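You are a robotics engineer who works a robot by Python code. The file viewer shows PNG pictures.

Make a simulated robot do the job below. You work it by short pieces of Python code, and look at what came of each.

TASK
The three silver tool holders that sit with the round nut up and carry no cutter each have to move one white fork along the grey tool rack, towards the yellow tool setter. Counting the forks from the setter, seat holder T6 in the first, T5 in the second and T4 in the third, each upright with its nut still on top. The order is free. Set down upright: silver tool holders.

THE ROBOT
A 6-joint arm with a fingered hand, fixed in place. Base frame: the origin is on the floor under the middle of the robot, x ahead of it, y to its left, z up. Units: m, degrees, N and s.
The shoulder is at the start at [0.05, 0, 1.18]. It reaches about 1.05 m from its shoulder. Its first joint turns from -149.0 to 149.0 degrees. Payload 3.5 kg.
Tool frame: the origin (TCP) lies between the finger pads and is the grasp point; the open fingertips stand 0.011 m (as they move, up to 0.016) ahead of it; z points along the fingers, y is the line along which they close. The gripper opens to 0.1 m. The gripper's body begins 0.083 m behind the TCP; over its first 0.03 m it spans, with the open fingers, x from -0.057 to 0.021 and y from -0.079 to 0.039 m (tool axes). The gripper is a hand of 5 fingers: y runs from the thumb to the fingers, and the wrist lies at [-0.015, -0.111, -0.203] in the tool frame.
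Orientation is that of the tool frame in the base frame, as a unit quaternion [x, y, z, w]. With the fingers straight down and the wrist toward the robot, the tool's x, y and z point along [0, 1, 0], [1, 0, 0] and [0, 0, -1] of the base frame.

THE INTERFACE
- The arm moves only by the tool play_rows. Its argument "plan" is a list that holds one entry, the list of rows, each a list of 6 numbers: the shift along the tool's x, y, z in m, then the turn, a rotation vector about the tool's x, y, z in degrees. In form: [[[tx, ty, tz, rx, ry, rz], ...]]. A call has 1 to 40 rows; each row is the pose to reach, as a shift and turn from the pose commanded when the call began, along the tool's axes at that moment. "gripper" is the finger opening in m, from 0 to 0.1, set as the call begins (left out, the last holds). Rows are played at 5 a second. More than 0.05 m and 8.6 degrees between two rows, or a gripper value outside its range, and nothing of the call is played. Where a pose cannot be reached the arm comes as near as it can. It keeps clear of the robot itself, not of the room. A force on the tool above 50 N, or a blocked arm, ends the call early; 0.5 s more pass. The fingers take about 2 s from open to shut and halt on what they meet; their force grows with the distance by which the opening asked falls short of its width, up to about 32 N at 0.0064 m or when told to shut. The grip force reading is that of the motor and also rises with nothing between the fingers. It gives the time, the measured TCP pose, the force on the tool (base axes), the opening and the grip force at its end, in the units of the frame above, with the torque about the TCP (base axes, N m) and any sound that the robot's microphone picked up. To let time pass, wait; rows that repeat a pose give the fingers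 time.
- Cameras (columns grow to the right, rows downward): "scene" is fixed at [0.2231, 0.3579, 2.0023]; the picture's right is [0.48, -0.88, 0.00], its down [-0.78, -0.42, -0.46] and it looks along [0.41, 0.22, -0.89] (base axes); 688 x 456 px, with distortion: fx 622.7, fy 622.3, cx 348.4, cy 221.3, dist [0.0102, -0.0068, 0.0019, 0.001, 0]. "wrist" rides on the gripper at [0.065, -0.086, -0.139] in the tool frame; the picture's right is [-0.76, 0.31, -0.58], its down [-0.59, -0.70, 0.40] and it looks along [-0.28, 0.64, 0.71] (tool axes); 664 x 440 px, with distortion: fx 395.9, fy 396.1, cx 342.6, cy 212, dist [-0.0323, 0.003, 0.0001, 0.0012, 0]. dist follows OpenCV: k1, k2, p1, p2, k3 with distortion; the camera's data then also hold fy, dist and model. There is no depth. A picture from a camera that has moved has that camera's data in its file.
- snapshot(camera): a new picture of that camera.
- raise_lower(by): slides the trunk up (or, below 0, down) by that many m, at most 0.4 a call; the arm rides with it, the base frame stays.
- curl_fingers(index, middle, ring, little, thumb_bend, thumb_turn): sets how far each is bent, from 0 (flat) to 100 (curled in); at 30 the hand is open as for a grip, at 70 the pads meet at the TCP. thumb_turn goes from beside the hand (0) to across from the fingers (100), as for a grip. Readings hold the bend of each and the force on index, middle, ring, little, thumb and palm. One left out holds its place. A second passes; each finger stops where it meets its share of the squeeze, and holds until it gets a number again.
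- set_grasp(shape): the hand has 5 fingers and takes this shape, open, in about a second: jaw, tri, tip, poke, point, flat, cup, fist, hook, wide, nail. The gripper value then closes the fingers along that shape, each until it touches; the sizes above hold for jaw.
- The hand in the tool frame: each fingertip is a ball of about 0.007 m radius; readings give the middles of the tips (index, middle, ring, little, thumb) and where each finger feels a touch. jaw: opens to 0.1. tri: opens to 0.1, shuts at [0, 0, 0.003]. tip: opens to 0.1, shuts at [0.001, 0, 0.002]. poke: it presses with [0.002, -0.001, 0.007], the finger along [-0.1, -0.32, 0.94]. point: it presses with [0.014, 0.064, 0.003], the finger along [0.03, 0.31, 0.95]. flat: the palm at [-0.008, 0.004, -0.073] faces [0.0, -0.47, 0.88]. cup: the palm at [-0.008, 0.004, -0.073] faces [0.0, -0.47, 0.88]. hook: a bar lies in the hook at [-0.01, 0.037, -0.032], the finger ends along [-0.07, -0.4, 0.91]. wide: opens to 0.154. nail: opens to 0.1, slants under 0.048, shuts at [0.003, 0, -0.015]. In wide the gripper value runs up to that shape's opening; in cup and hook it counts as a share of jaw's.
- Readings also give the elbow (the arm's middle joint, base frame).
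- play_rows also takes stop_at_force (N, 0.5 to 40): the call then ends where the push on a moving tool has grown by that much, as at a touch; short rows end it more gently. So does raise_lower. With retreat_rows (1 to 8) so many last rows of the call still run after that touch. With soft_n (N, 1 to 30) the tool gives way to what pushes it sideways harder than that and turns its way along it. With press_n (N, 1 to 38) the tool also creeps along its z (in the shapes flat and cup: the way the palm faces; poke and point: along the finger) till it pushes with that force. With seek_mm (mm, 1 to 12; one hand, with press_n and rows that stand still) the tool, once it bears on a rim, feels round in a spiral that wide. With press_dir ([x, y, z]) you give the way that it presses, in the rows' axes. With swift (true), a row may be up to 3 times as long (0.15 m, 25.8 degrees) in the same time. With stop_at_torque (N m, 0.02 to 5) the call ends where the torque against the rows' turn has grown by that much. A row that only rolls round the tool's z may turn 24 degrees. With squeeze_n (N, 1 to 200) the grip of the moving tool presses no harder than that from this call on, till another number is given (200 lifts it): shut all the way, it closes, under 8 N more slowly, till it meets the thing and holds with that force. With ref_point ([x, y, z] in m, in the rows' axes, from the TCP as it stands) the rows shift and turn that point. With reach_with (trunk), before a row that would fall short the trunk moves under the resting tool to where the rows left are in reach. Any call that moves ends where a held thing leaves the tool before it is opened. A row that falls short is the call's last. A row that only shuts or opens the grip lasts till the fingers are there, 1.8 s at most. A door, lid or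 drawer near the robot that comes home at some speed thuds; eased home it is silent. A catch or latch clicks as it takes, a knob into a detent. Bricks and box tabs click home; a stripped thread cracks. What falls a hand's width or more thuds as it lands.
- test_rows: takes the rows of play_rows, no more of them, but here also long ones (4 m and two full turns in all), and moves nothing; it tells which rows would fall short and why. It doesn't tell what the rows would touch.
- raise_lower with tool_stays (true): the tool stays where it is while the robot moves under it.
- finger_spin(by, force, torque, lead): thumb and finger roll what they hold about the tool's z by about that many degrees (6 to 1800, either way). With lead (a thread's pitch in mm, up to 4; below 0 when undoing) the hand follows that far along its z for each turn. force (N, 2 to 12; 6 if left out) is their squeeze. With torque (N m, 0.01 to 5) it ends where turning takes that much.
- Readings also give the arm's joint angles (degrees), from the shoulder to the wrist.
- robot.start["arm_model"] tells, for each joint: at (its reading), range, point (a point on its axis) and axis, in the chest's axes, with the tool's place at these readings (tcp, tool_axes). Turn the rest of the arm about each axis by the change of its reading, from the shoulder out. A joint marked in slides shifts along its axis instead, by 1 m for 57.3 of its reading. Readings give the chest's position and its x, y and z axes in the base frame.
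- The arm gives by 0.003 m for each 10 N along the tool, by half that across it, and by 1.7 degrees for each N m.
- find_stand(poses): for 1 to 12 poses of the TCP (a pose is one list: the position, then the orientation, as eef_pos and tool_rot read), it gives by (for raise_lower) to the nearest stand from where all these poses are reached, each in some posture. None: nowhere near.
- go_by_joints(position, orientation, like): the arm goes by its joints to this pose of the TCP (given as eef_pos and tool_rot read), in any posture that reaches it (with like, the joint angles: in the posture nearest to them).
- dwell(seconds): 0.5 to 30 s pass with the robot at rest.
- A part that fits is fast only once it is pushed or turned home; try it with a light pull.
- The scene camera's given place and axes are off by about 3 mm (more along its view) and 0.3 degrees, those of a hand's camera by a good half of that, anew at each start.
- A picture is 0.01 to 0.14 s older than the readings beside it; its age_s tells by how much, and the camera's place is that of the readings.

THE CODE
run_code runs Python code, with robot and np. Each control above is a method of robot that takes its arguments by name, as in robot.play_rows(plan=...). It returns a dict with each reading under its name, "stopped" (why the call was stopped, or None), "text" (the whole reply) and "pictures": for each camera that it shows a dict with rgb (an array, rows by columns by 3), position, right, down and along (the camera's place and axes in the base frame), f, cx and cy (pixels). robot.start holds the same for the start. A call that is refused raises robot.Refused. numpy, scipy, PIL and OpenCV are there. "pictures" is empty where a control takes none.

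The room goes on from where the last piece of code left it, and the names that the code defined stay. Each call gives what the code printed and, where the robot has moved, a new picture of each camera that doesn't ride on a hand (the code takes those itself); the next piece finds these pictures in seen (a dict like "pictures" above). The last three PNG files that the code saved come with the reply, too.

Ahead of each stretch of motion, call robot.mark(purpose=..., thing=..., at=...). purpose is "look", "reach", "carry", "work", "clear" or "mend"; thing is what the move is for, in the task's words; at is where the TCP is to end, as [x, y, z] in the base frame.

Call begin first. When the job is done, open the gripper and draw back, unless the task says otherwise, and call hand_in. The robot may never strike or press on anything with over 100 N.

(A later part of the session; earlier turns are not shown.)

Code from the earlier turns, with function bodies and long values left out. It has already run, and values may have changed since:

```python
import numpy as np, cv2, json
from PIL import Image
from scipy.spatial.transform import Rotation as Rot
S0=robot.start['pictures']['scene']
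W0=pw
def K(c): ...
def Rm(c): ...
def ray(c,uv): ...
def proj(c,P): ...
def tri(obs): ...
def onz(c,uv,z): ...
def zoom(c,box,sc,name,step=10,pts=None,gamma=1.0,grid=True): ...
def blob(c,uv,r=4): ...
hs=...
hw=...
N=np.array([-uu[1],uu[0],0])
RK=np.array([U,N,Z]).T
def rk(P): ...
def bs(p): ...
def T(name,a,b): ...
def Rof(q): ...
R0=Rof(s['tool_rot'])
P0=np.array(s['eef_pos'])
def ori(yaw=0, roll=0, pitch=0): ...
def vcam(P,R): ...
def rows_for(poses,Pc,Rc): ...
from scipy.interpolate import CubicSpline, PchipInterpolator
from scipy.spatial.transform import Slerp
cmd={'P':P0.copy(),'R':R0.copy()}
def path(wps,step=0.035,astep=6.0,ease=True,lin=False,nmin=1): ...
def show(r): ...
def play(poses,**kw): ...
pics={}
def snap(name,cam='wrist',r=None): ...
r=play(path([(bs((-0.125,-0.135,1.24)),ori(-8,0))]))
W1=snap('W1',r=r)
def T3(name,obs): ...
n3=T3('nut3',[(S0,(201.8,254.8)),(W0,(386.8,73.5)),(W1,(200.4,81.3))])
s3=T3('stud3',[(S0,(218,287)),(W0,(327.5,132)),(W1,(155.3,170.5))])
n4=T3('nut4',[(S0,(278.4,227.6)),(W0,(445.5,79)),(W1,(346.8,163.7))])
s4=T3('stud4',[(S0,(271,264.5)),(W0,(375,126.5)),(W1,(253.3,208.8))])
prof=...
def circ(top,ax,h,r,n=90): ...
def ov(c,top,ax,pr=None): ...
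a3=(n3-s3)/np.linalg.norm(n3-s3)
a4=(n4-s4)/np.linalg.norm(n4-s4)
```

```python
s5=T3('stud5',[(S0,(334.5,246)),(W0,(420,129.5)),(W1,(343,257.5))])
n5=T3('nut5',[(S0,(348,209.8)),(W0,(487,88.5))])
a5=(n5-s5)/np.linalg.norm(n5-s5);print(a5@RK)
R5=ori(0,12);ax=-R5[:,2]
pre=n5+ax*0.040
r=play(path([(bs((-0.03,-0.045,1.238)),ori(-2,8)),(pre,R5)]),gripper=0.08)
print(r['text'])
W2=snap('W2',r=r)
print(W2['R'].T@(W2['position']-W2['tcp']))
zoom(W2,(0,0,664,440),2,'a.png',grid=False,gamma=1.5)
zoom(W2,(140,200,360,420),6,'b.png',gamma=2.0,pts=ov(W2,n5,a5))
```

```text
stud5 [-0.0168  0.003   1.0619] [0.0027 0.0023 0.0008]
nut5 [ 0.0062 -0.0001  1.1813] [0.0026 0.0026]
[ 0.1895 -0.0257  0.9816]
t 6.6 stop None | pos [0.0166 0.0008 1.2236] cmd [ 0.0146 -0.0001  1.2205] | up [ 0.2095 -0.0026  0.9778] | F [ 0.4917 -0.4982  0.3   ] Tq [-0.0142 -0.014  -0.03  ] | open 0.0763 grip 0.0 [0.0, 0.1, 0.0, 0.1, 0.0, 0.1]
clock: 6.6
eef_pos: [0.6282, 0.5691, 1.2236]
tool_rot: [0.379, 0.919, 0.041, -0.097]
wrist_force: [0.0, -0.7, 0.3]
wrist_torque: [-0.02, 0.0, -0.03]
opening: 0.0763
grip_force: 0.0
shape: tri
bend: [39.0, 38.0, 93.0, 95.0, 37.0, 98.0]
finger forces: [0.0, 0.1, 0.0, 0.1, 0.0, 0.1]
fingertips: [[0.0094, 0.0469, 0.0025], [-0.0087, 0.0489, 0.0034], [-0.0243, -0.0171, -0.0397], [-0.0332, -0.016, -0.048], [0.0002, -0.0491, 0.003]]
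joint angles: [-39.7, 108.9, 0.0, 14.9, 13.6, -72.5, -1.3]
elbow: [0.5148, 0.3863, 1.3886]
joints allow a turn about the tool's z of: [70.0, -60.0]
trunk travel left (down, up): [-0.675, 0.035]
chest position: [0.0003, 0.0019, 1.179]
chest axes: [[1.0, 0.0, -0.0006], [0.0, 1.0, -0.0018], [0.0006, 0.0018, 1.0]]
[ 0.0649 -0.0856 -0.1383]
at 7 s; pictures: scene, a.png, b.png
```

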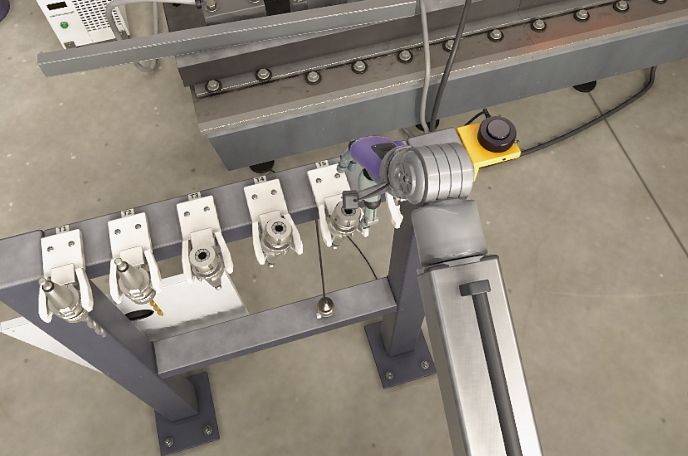

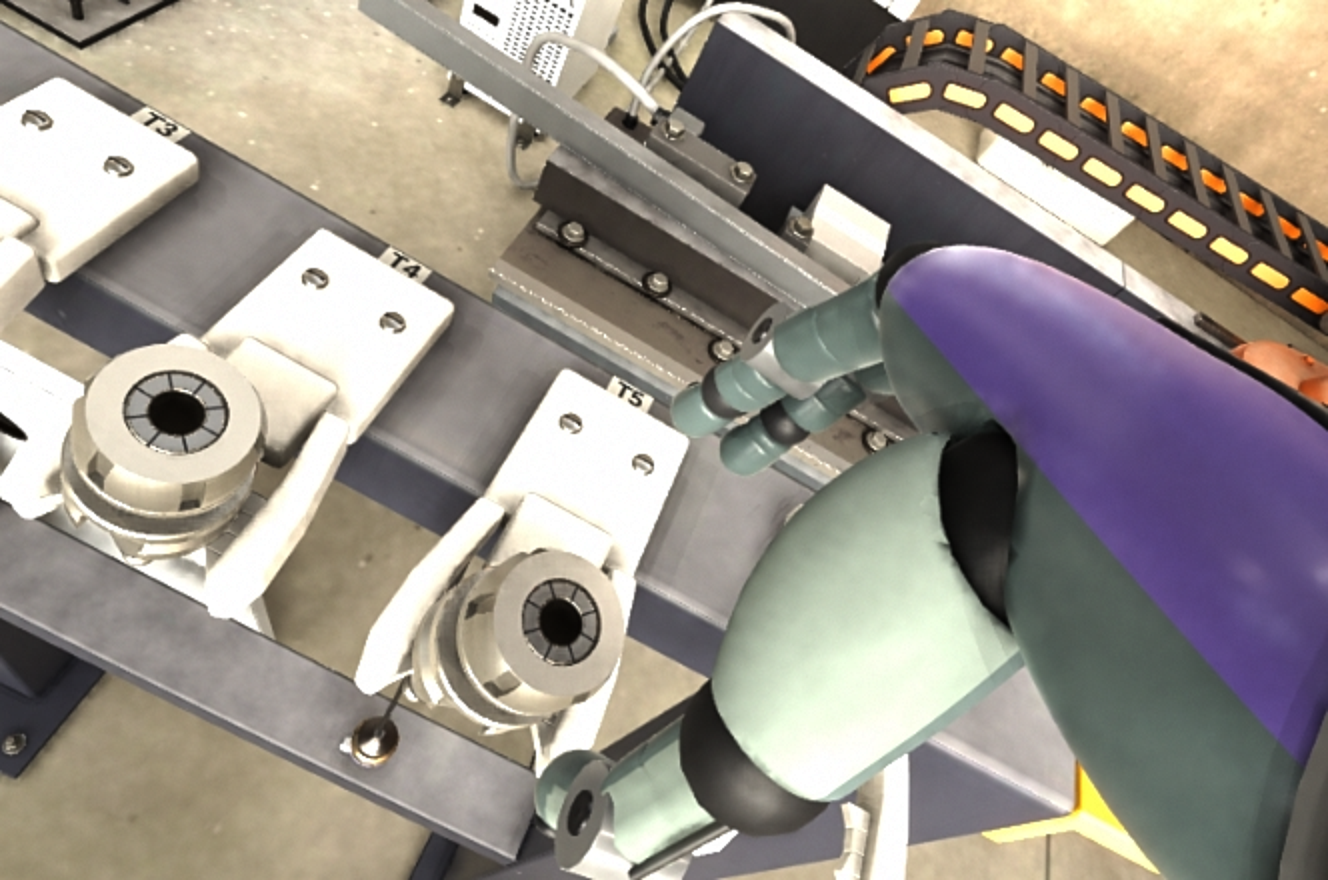

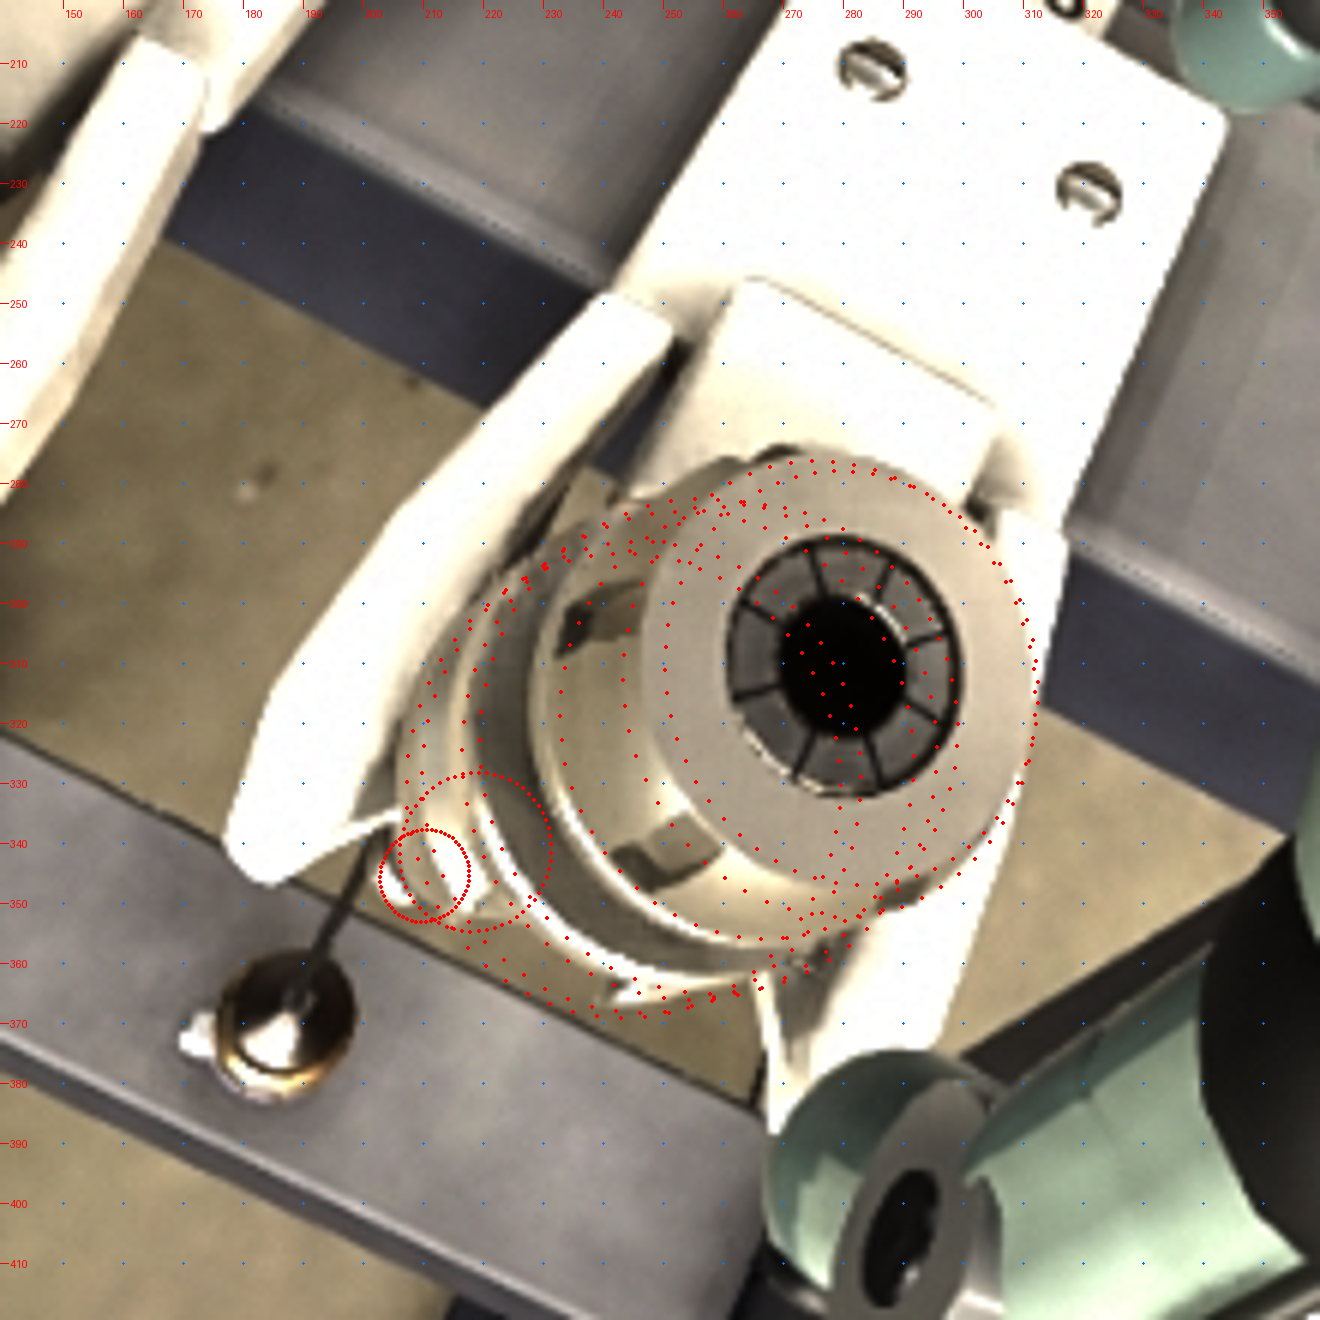

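```python
from scipy.optimize import least_squares
zoom(W2,(0,30,240,310),5,'a.png',gamma=2.0)
ft=np.array(r['fingertips'])
pts=proj(W2,[W2['tcp']+W2['R']@f for f in ft[[0,1,4]]]);print(pts)
zoom(W2,(250,150,420,440),4,'b.png',gamma=1.0,pts=pts)
obs={'S0':{**{k:tuple(blob(S0,hs[k])+np.array([0,0.15])) for k in hs if k[0]!='1'},'n3':(201.8,254.8),'n4':(278.4,227.6),'n5':(348,209.8),'s3':(218,287),'s4':(271,264.5),'s5':(334.5,246)},
'W0':{**hw,'n3':(386.8,73.5),'n4':(445.5,79),'s3':(327.5,132),'s4':(375,126.5),'s5':(420,129.5)},
'W1':{'3a':(213,39.2),'3b':(244.3,61.2),'4a':(314.2,110.5),'4b':(339.6,128.5),'n3':(200.4,81.3),'n4':(346.8,163.7),'s3':(155.3,170.5),'s4':(253.3,208.8),'s5':(343,257.5)},
'W2':{'3a':(18,60),'3b':(58.8,83),'4a':(157,139),'4b':(196,161),'5a':(285,211.3),'5b':(321,232),'n4':(87.7,205.5),'n5':(280.5,310.5)}}
pics['S0']=S0;pics['W0']=W0
def adj(c,dp,dr):
    c2=dict(c);M=Rm(c);c2['position']=np.array(c['position'])+M.T@dp;M2=Rot.from_rotvec(dr).as_matrix()@M
    c2['right'],c2['down'],c2['along']=M2;return c2
def bundle(obs):
    names=sorted({k for o in obs.values() for k in o if sum(k in oo for oo in obs.values())>1})
    wc=[k for k in obs if k[0]=='W']
    X0=np.array([tri([(pics[c],obs[c][k]) for c in obs if k in obs[c]])[0] for k in names])
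    def cams(x):
        C={}
        for c in obs:
            if c[0]=='S':C[c]=adj(pics[c],x[0:3],x[3:6])
            else:
                i=12+6*wc.index(c);C[c]=adj(pics[c],x[6:9]+x[i:i+3],x[9:12]+x[i+3:i+6])
        return C
    m=12+6*len(wc)
    def f(x):
        C=cams(x);X=x[m:].reshape(-1,3);res=[x[0:3]/[.003,.003,.005],x[3:6]/.005,x[6:9]/.0018,x[9:12]/.003,(x[12:m].reshape(-1,6)/[.0007,.0007,.0007,.0015,.0015,.0015]).ravel()]
        for c in obs:
            ks=[k for k in obs[c] if k in names]
            res.append(((proj(C[c],X[[names.index(k) for k in ks]])-np.array([obs[c][k] for k in ks]))/np.array([[1.2 if k[0]=='s' else .5] for k in ks])).ravel())
        # level rack
        hz=np.array([X[i,2] for i,k in enumerate(names) if k[0].isdigit()]);res.append((hz-hz.mean())/.0003)
        return np.concatenate(res)
    sol=least_squares(f,np.r_[np.zeros(m),X0.ravel()],x_scale=1e-3)
    x=sol.x;print('rms',np.sqrt(np.mean(sol.fun**2)),'scene',x[:6],'wrist',x[6:12])
    return dict(zip(names,x[m:].reshape(-1,3))),cams(x),x
X,C,xs=bundle(obs)
for k in X: print(k,rk(X[k]))
```

```text
[[346.0146 204.1668]
 [372.1242 222.7982]
 [284.0418 402.2687]]
rms 0.2751905852551302 scene [ 0.0001 -0.0008  0.0027 -0.0015  0.001  -0.    ] wrist [ 0.0008  0.     -0.0005  0.0007 -0.001   0.0004]
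2a [-0.3436  0.097   1.127 ]
2b [-0.3117  0.0969  1.127 ]
3a [-0.234   0.0966  1.127 ]
3b [-0.2021  0.0966  1.1271]
4a [-0.1235  0.0963  1.127 ]
4b [-0.0916  0.0962  1.127 ]
5a [-0.016  0.096  1.127]
5b [0.0159 0.0957 1.127 ]
6a [0.0971 0.0957 1.127 ]
6b [0.1287 0.0956 1.127 ]
n3 [-0.2175 -0.0093  1.1798]
n4 [-0.1004  0.0007  1.1819]
n5 [ 0.0065 -0.0003  1.1813]
s3 [-0.2173 -0.01    1.0587]
s4 [-0.1262  0.001   1.0644]
s5 [-0.0173  0.0031  1.0635]
at 7 s; pictures: a.png, b.png
```

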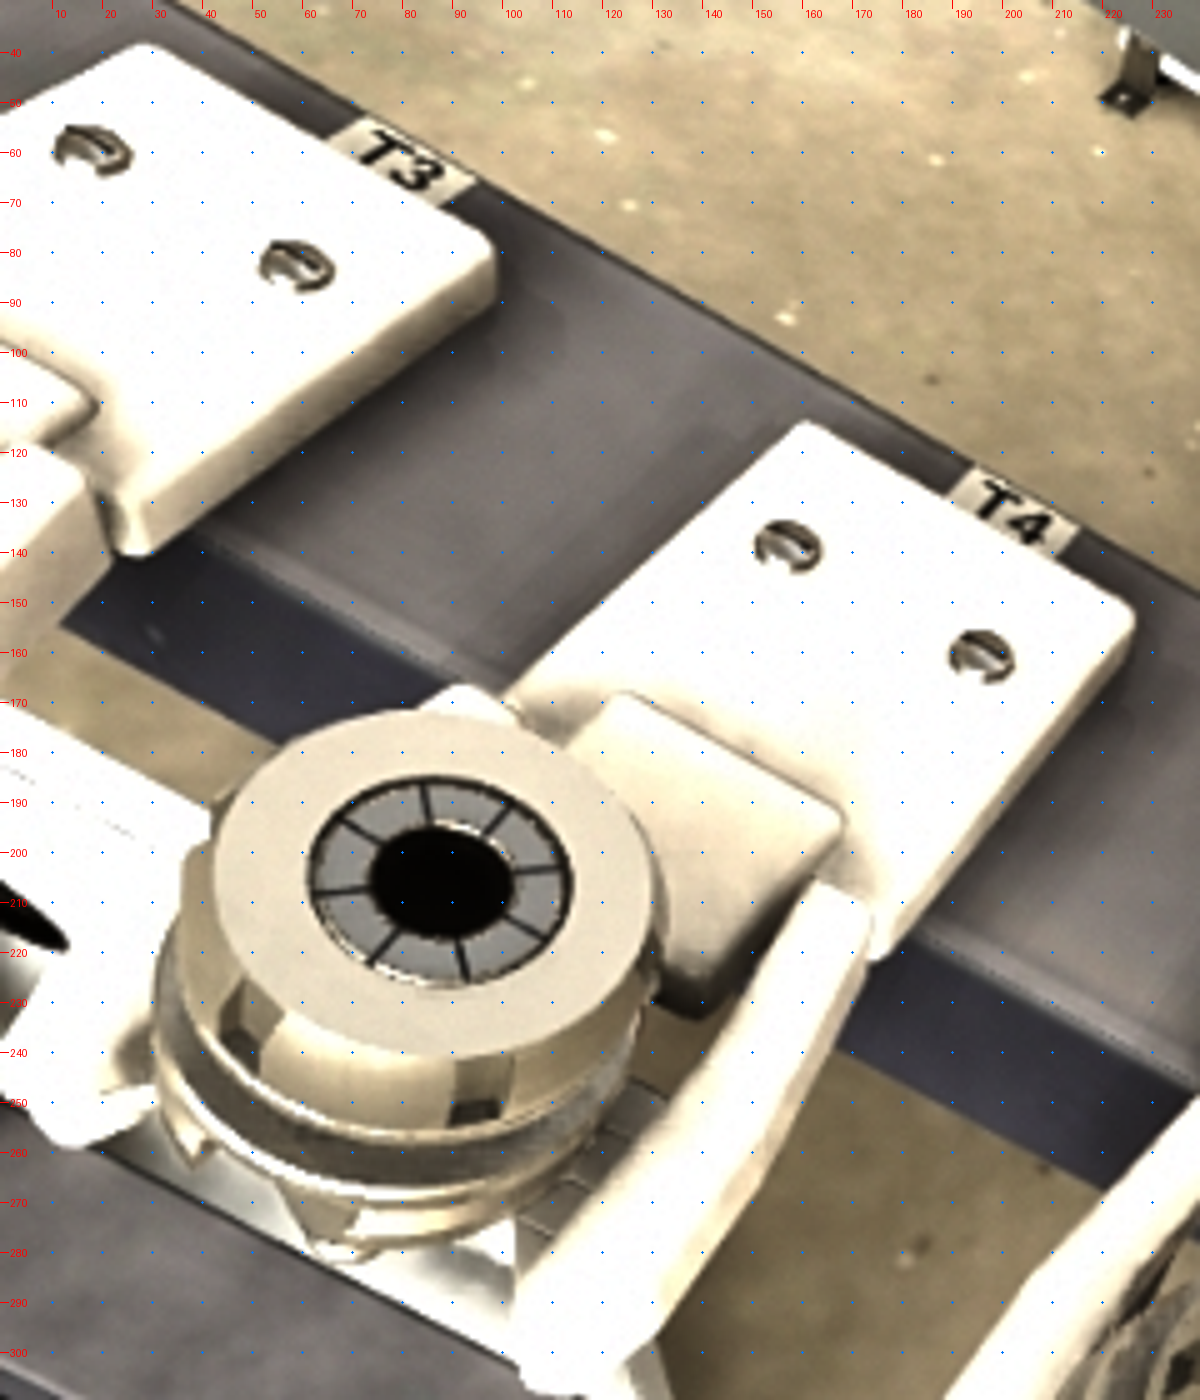

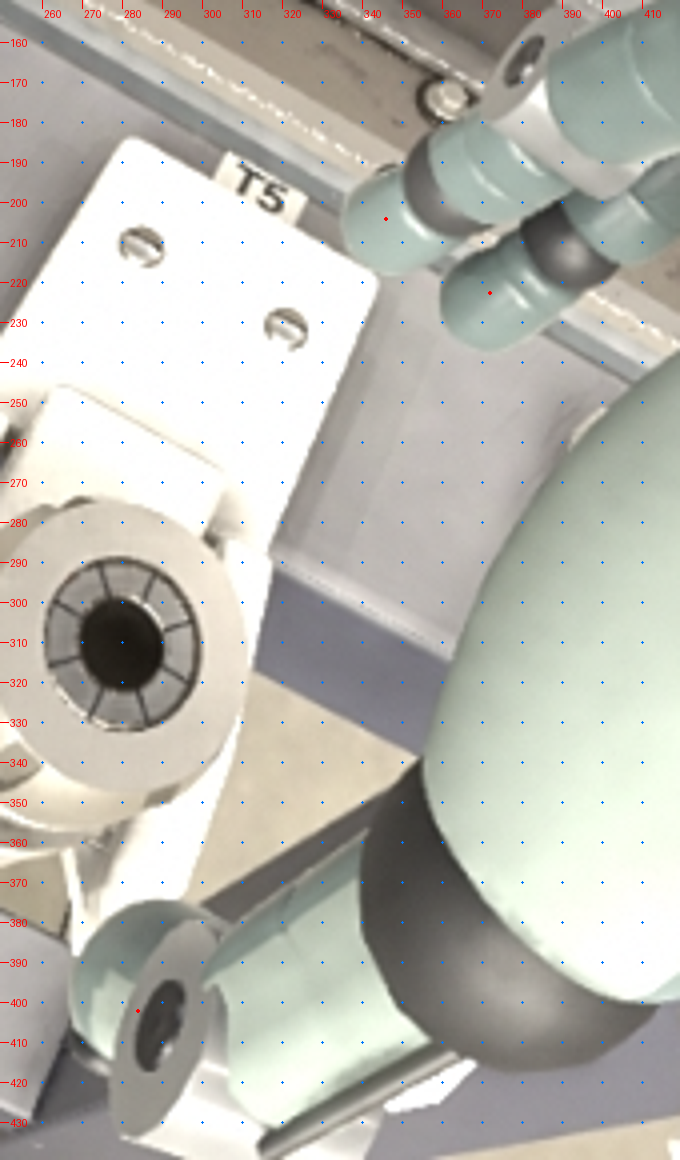

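```python
cmd['P']=cmd['P']+RK@np.array([0.0022,0.0006,0.0028])
R5=ori(0,11.5,1.2);ax=-R5[:,2];print(ax@RK)
g5=X['n5']-ax*0.008-R5[:,1]*0.0005
r=play(path([(g5,R5)],step=0.015),gripper=0.064)
print(r['fingertips'])
W3=snap('W3',r=r)
zoom(W3,(160,120,440,440),4,'a.png',gamma=1.6,pts=np.vstack([ov(W3,X['n5'],ax)]))
print('nut in tool',W3['R'].T@(X['n5']-W3['tcp']))
```

```text
[ 0.1993 -0.0209  0.9797]
t 8.0 stop None | pos [ 0.005  -0.0007  1.1723] cmd [ 0.0049 -0.0006  1.1735] | up [ 0.1991 -0.0238  0.9797] | F [-0.427  -0.4215  0.4   ] Tq [ 0.0214  0.0211 -0.01  ] | open 0.0631 grip 0.0 [0.0, 0.1, 0.0, 0.0, 0.0, 0.0]
[[0.0097, 0.0391, 0.004], [-0.0087, 0.0381, 0.0042], [-0.0237, -0.0172, -0.0411], [-0.0344, -0.0155, -0.049], [-0.0004, -0.0389, 0.0028]]
nut in tool [ 0.0003  0.0006 -0.0091]
at 8 s; pictures: scene, a.png
```

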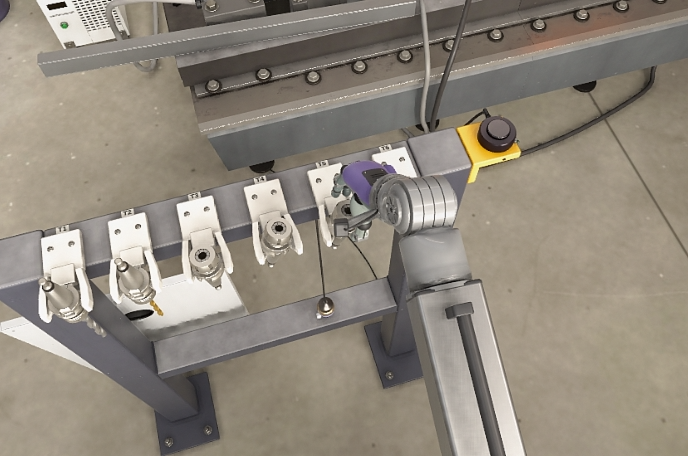

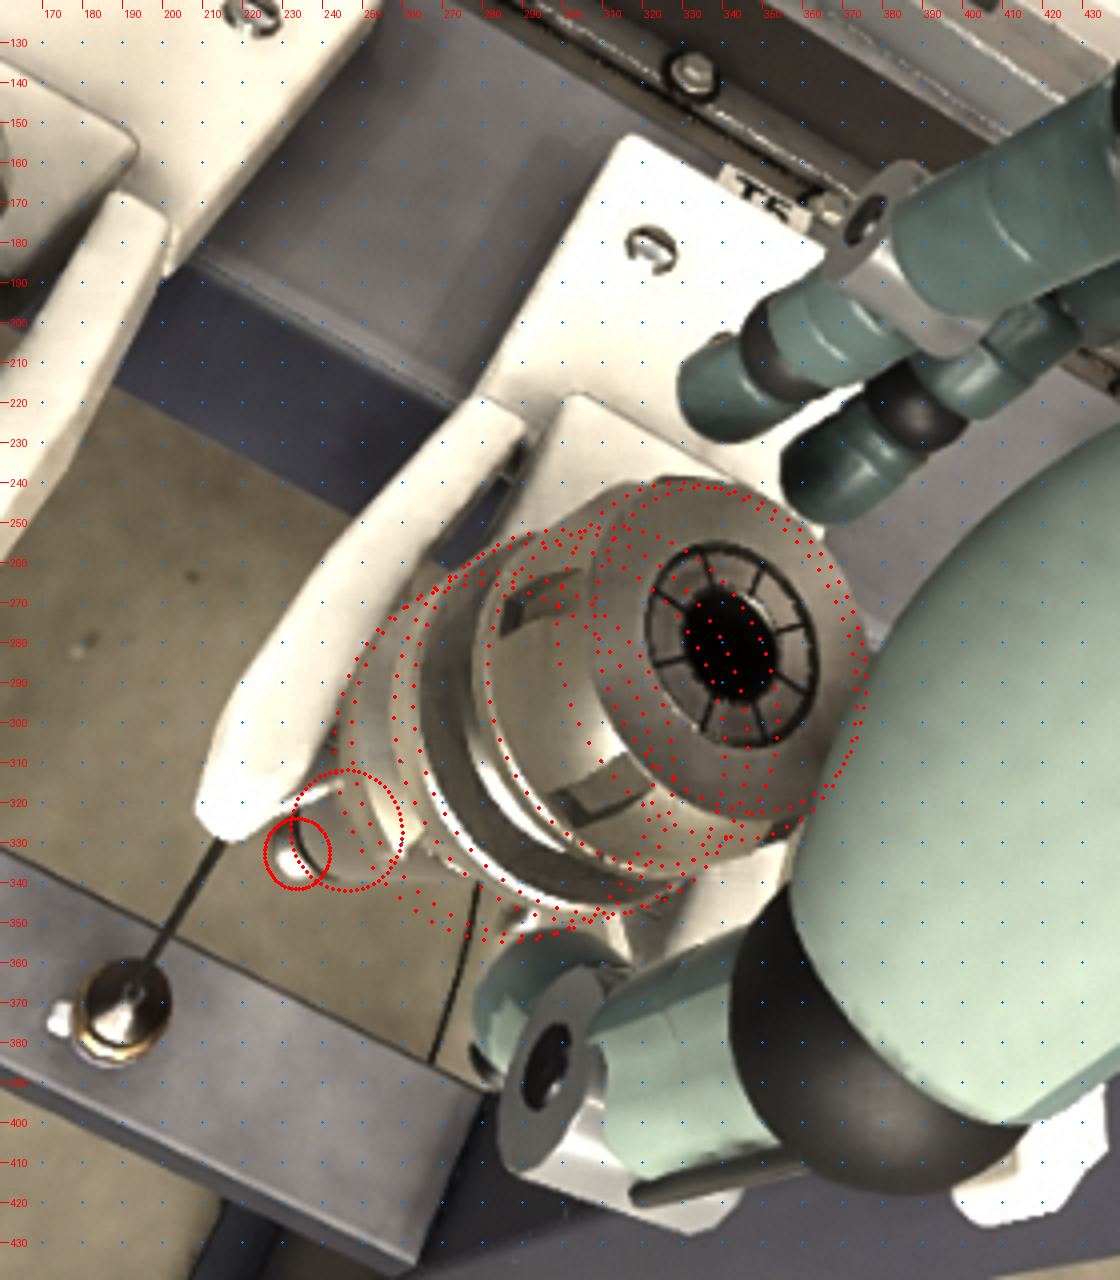

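```python
r=play([(cmd['P'],cmd['R'])],gripper=0.0,squeeze_n=20)
print(r['text'])
W4=snap('W4',r=r)
ok=0.03<r['opening']<0.046
if ok:
    robot.mark(purpose='carry',thing='silver tool holder T6 to the first fork',at=[float(x) for x in bs((0.113,-0.003,1.171))])
    r=play(path([(cmd['P']+ax*0.012,R5)],step=0.005,ease=False),stop_at_force=14)
    print(r['text'])
    W5=snap('W5',r=r)
    zoom(W5,(160,120,440,440),4,'b.png',gamma=1.6,pts=ov(W5,W5['tcp']+W5['R']@np.array([0.0003,0.0006,-0.0091]),-W5['R'][:,2]))
zoom(W4,(160,120,440,440),4,'a.png',gamma=1.6,pts=np.vstack([ov(W4,X['n5'],ax)]))
```

```text
t 10.2 stop None | pos [ 0.0052 -0.0012  1.174 ] cmd [ 0.0049 -0.0006  1.1735] | up [ 0.1997 -0.0258  0.9795] | F [1.4188 0.6978 0.1   ] Tq [ 0.0356  0.0351 -0.07  ] | open 0.0298 grip 19.7 [11.3, 10.0, 0.0, 0.0, 19.0, 0.0]
clock: 10.2
eef_pos: [0.6187, 0.5757, 1.174]
tool_rot: [0.379, 0.92, 0.05, -0.088]
wrist_force: [1.5, -0.5, 0.1]
mean force: [0.46, 0.19, 0.18]
wrist_torque: [0.05, 0.0, -0.07]
opening: 0.0298
grip_force: 19.7
shape: tri
bend: [57.0, 59.0, 97.0, 100.0, 55.0, 100.0]
finger forces: [11.3, 10.0, 0.0, 0.0, 19.0, 0.0]
fingertips: [[0.0103, 0.0233, 0.0045], [-0.0085, 0.0208, 0.0035], [-0.0234, -0.0179, -0.0468], [-0.0325, -0.0169, -0.0563], [0.0003, -0.0268, 0.0034]]
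touch: [[0.0088, 0.018, 0.0035], [-0.0061, 0.0171, 0.0042], -, -, [0.0007, -0.0224, 0.0038]]
joint angles: [-40.7, 105.1, 0.0, 13.6, 13.0, -67.2, -1.6]
elbow: [0.5011, 0.3928, 1.3422]
joints allow a turn about the tool's z of: [80.0, -60.0]
trunk travel left (down, up): [-0.675, 0.035]
chest position: [0.0006, 0.002, 1.179]
chest axes: [[1.0, -0.0001, -0.001], [0.0001, 1.0, -0.0018], [0.001, 0.0018, 1.0]]
at 10 s; pictures: scene, a.png
```

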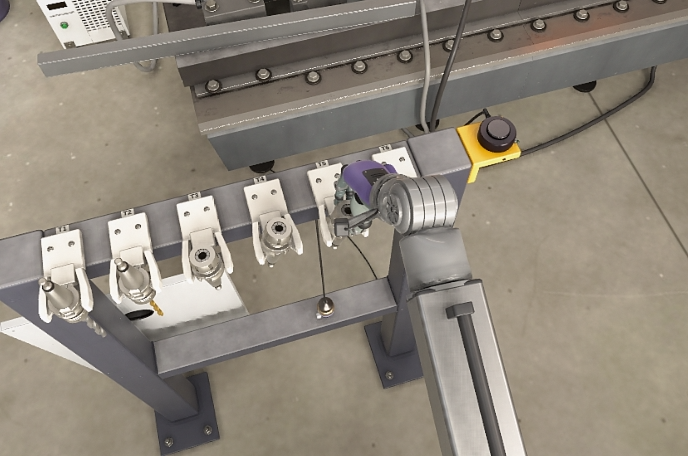

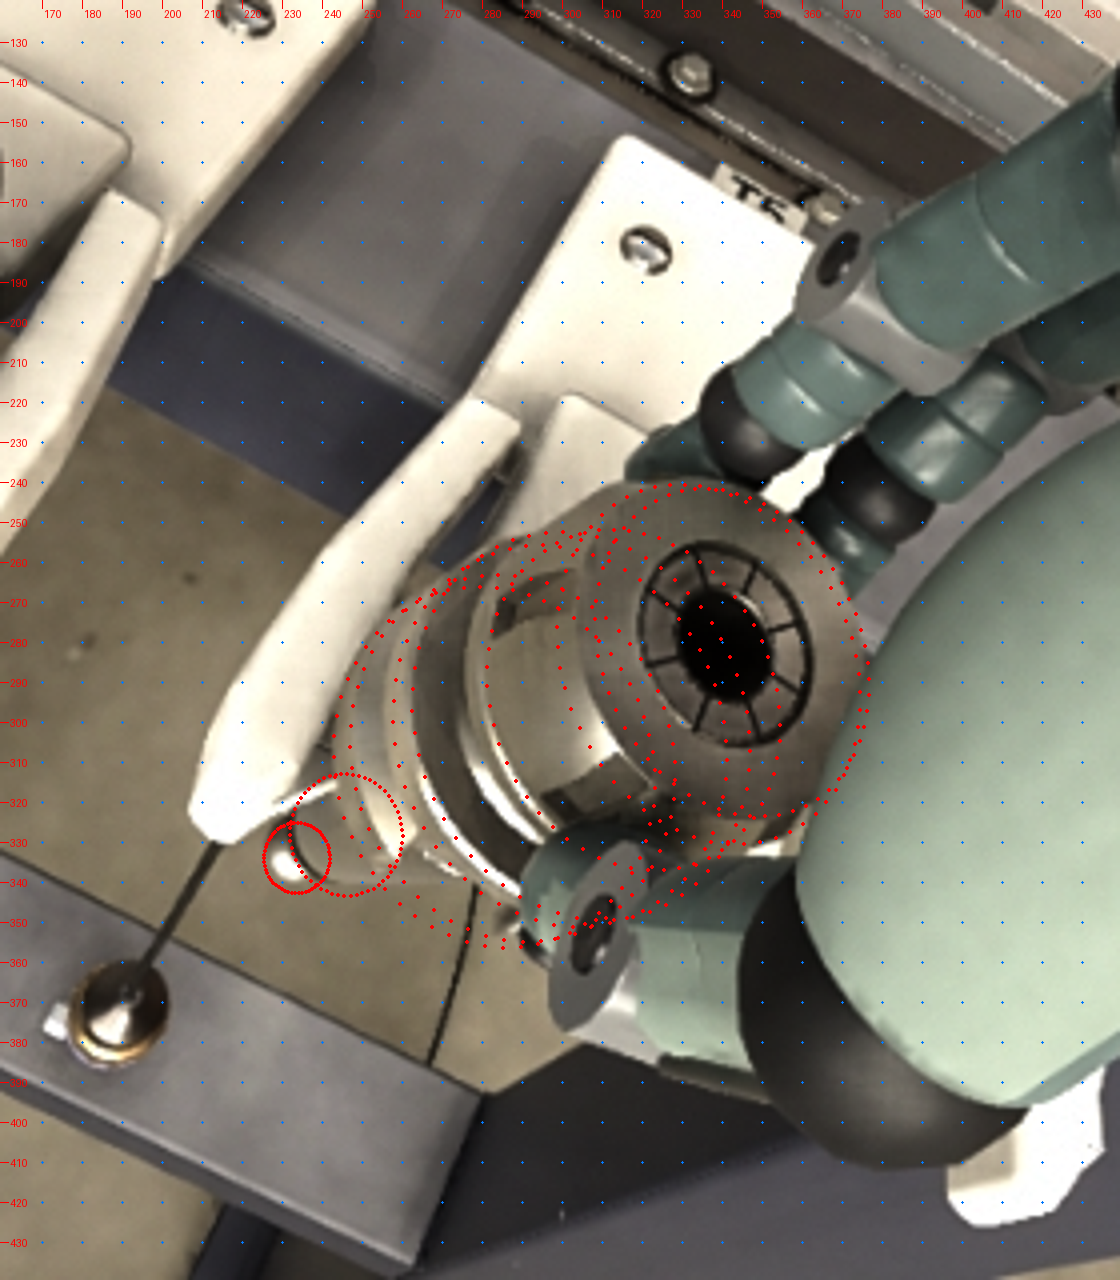

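```python
robot.mark(purpose='carry',thing='silver tool holder T6 to the first fork',at=[float(x) for x in bs((0.113,-0.003,1.171))])
r=play(path([(cmd['P']+ax*0.012,R5)],step=0.005,ease=False),stop_at_force=14)
print(r['text'])
W5=snap('W5',r=r)
zoom(W5,(160,120,440,440),4,'b.png',gamma=1.6,pts=ov(W5,W5['tcp']+W5['R']@np.array([0.001,0.0006,-0.008]),-W5['R'][:,2]))
```

```text
t 12.1 stop None | pos [ 0.0071 -0.0015  1.1843] cmd [ 0.0073 -0.0009  1.1852] | up [ 0.1998 -0.0257  0.9795] | F [ 0.1423  0.1405 -4.5   ] Tq [-0.0005 -0.0707  0.04  ] | open 0.0287 grip 20.2 [10.7, 9.1, 0.0, 0.0, 19.1, 0.0]
clock: 12.1
eef_pos: [0.6198, 0.5742, 1.1843]
tool_rot: [0.378, 0.92, 0.05, -0.088]
wrist_force: [0.2, 0.0, -4.5]
wrist_torque: [-0.05, -0.05, 0.04]
opening: 0.0287
grip_force: 20.2
shape: tri
bend: [57.0, 59.0, 100.0, 100.0, 55.0, 100.0]
finger forces: [10.7, 9.1, 0.0, 0.0, 19.1, 0.0]
fingertips: [[0.0105, 0.0221, 0.0039], [-0.0079, 0.0203, 0.0037], [-0.0228, -0.0188, -0.0545], [-0.032, -0.0166, -0.0618], [0.0003, -0.0268, 0.0034]]
touch: [[0.0087, 0.0177, 0.0041], [-0.0056, 0.0167, 0.0041], -, -, [0.0011, -0.0227, 0.003]]
joint angles: [-40.6, 106.1, 0.0, 13.8, 13.0, -68.2, -1.6]
elbow: [0.5022, 0.3901, 1.3524]
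joints allow a turn about the tool's z of: [80.0, -60.0]
trunk travel left (down, up): [-0.675, 0.035]
chest position: [0.0007, 0.0023, 1.179]
chest axes: [[1.0, 0.0, -0.001], [0.0, 1.0, -0.0022], [0.001, 0.0022, 1.0]]
at 12 s; pictures: scene, b.png
```

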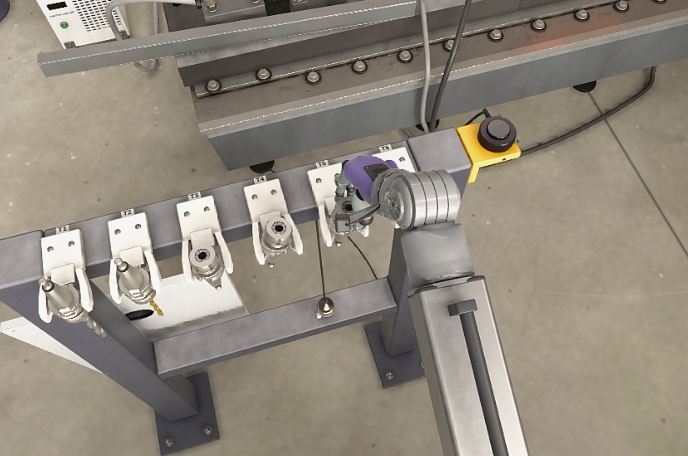

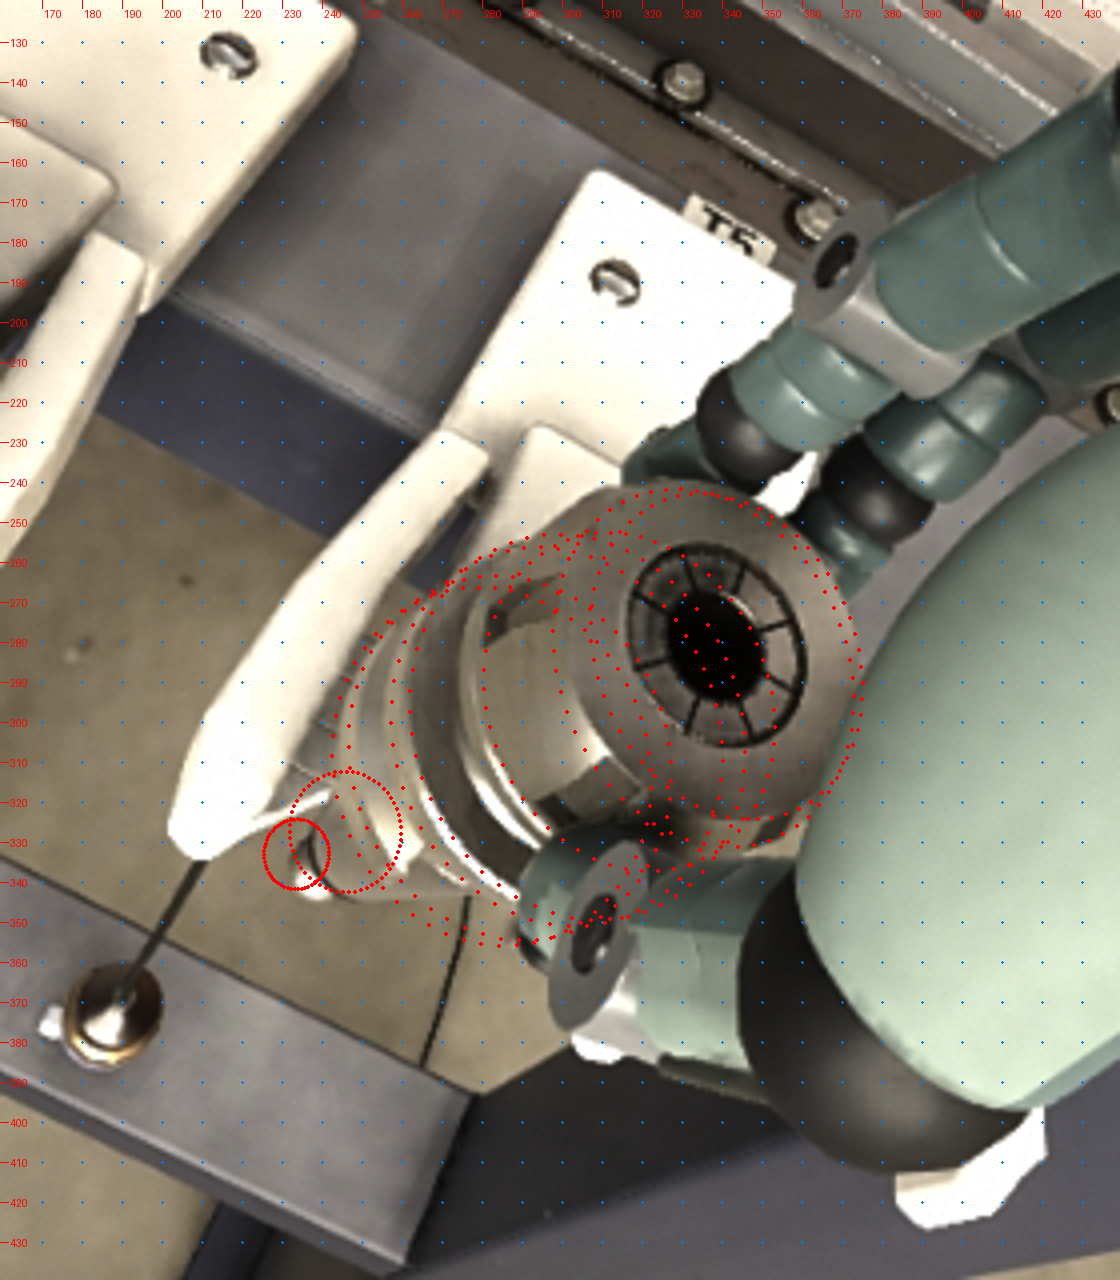

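```python
wps=[(bs((0.009,-0.001,1.21)),ori(0,7.5,0.7)),(bs((0.006,-0.001,1.24)),ori(0,3.5,0.2)),(bs((0.012,-0.001,1.264)),ori(0,1.5)),(bs((0.056,-0.002,1.274)),ori(0,1)),(bs((0.104,-0.002,1.264)),ori(0,1)),(bs((0.113,-0.002,1.24)),ori(0,1))]
r=play(path(wps,step=0.018,astep=3))
print(r['text'])
W6=snap('W6',r=r)
zoom(W6,(0,0,664,440),2,'a.png',grid=False,gamma=1.5)
zoom(W6,(160,150,400,420),5,'b.png',gamma=1.6,pts=ov(W6,W6['tcp']+W6['R']@np.array([0.001,0.0006,-0.008]),-W6['R'][:,2]))
zoom(W6,(0,150,200,370),6,'c.png',gamma=2.5)
```

```text
t 15.3 stop None | pos [ 0.1123 -0.0009  1.2382] cmd [ 0.113 -0.002  1.24 ] | up [ 0.0204 -0.0024  0.9998] | F [-1.1323 -0.134  -4.9   ] Tq [0.0074 0.0494 0.03  ] | open 0.0283 grip 19.5 [10.8, 7.8, 0.0, 0.0, 18.4, 0.0]
clock: 15.3
eef_pos: [0.6951, 0.5007, 1.2382]
tool_rot: [0.38, 0.925, 0.005, -0.009]
wrist_force: [-0.9, 0.7, -4.9]
wrist_torque: [0.04, 0.03, 0.03]
opening: 0.0283
grip_force: 19.5
shape: tri
bend: [57.0, 60.0, 100.0, 100.0, 55.0, 100.0]
finger forces: [10.8, 7.8, 0.0, 0.0, 18.4, 0.0]
fingertips: [[0.0105, 0.0221, 0.0039], [-0.0095, 0.0205, 0.004], [-0.0236, -0.02, -0.0553], [-0.032, -0.0179, -0.0621], [0.0022, -0.028, 0.0032]]
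touch: [[0.0096, 0.0182, 0.0048], [-0.0069, 0.0163, 0.0044], -, -, [0.0032, -0.0229, 0.0024]]
joint angles: [-34.9, 110.5, 0.0, 15.6, 7.5, -73.9, -9.6]
elbow: [0.5506, 0.3492, 1.4072]
joints allow a turn about the tool's z of: [80.0, -50.0]
trunk travel left (down, up): [-0.675, 0.035]
chest position: [0.0011, 0.0027, 1.1799]
chest axes: [[1.0, 0.0, -0.0013], [0.0, 1.0, -0.002], [0.0013, 0.002, 1.0]]
at 15 s; pictures: scene, a.png, b.png, c.png
```

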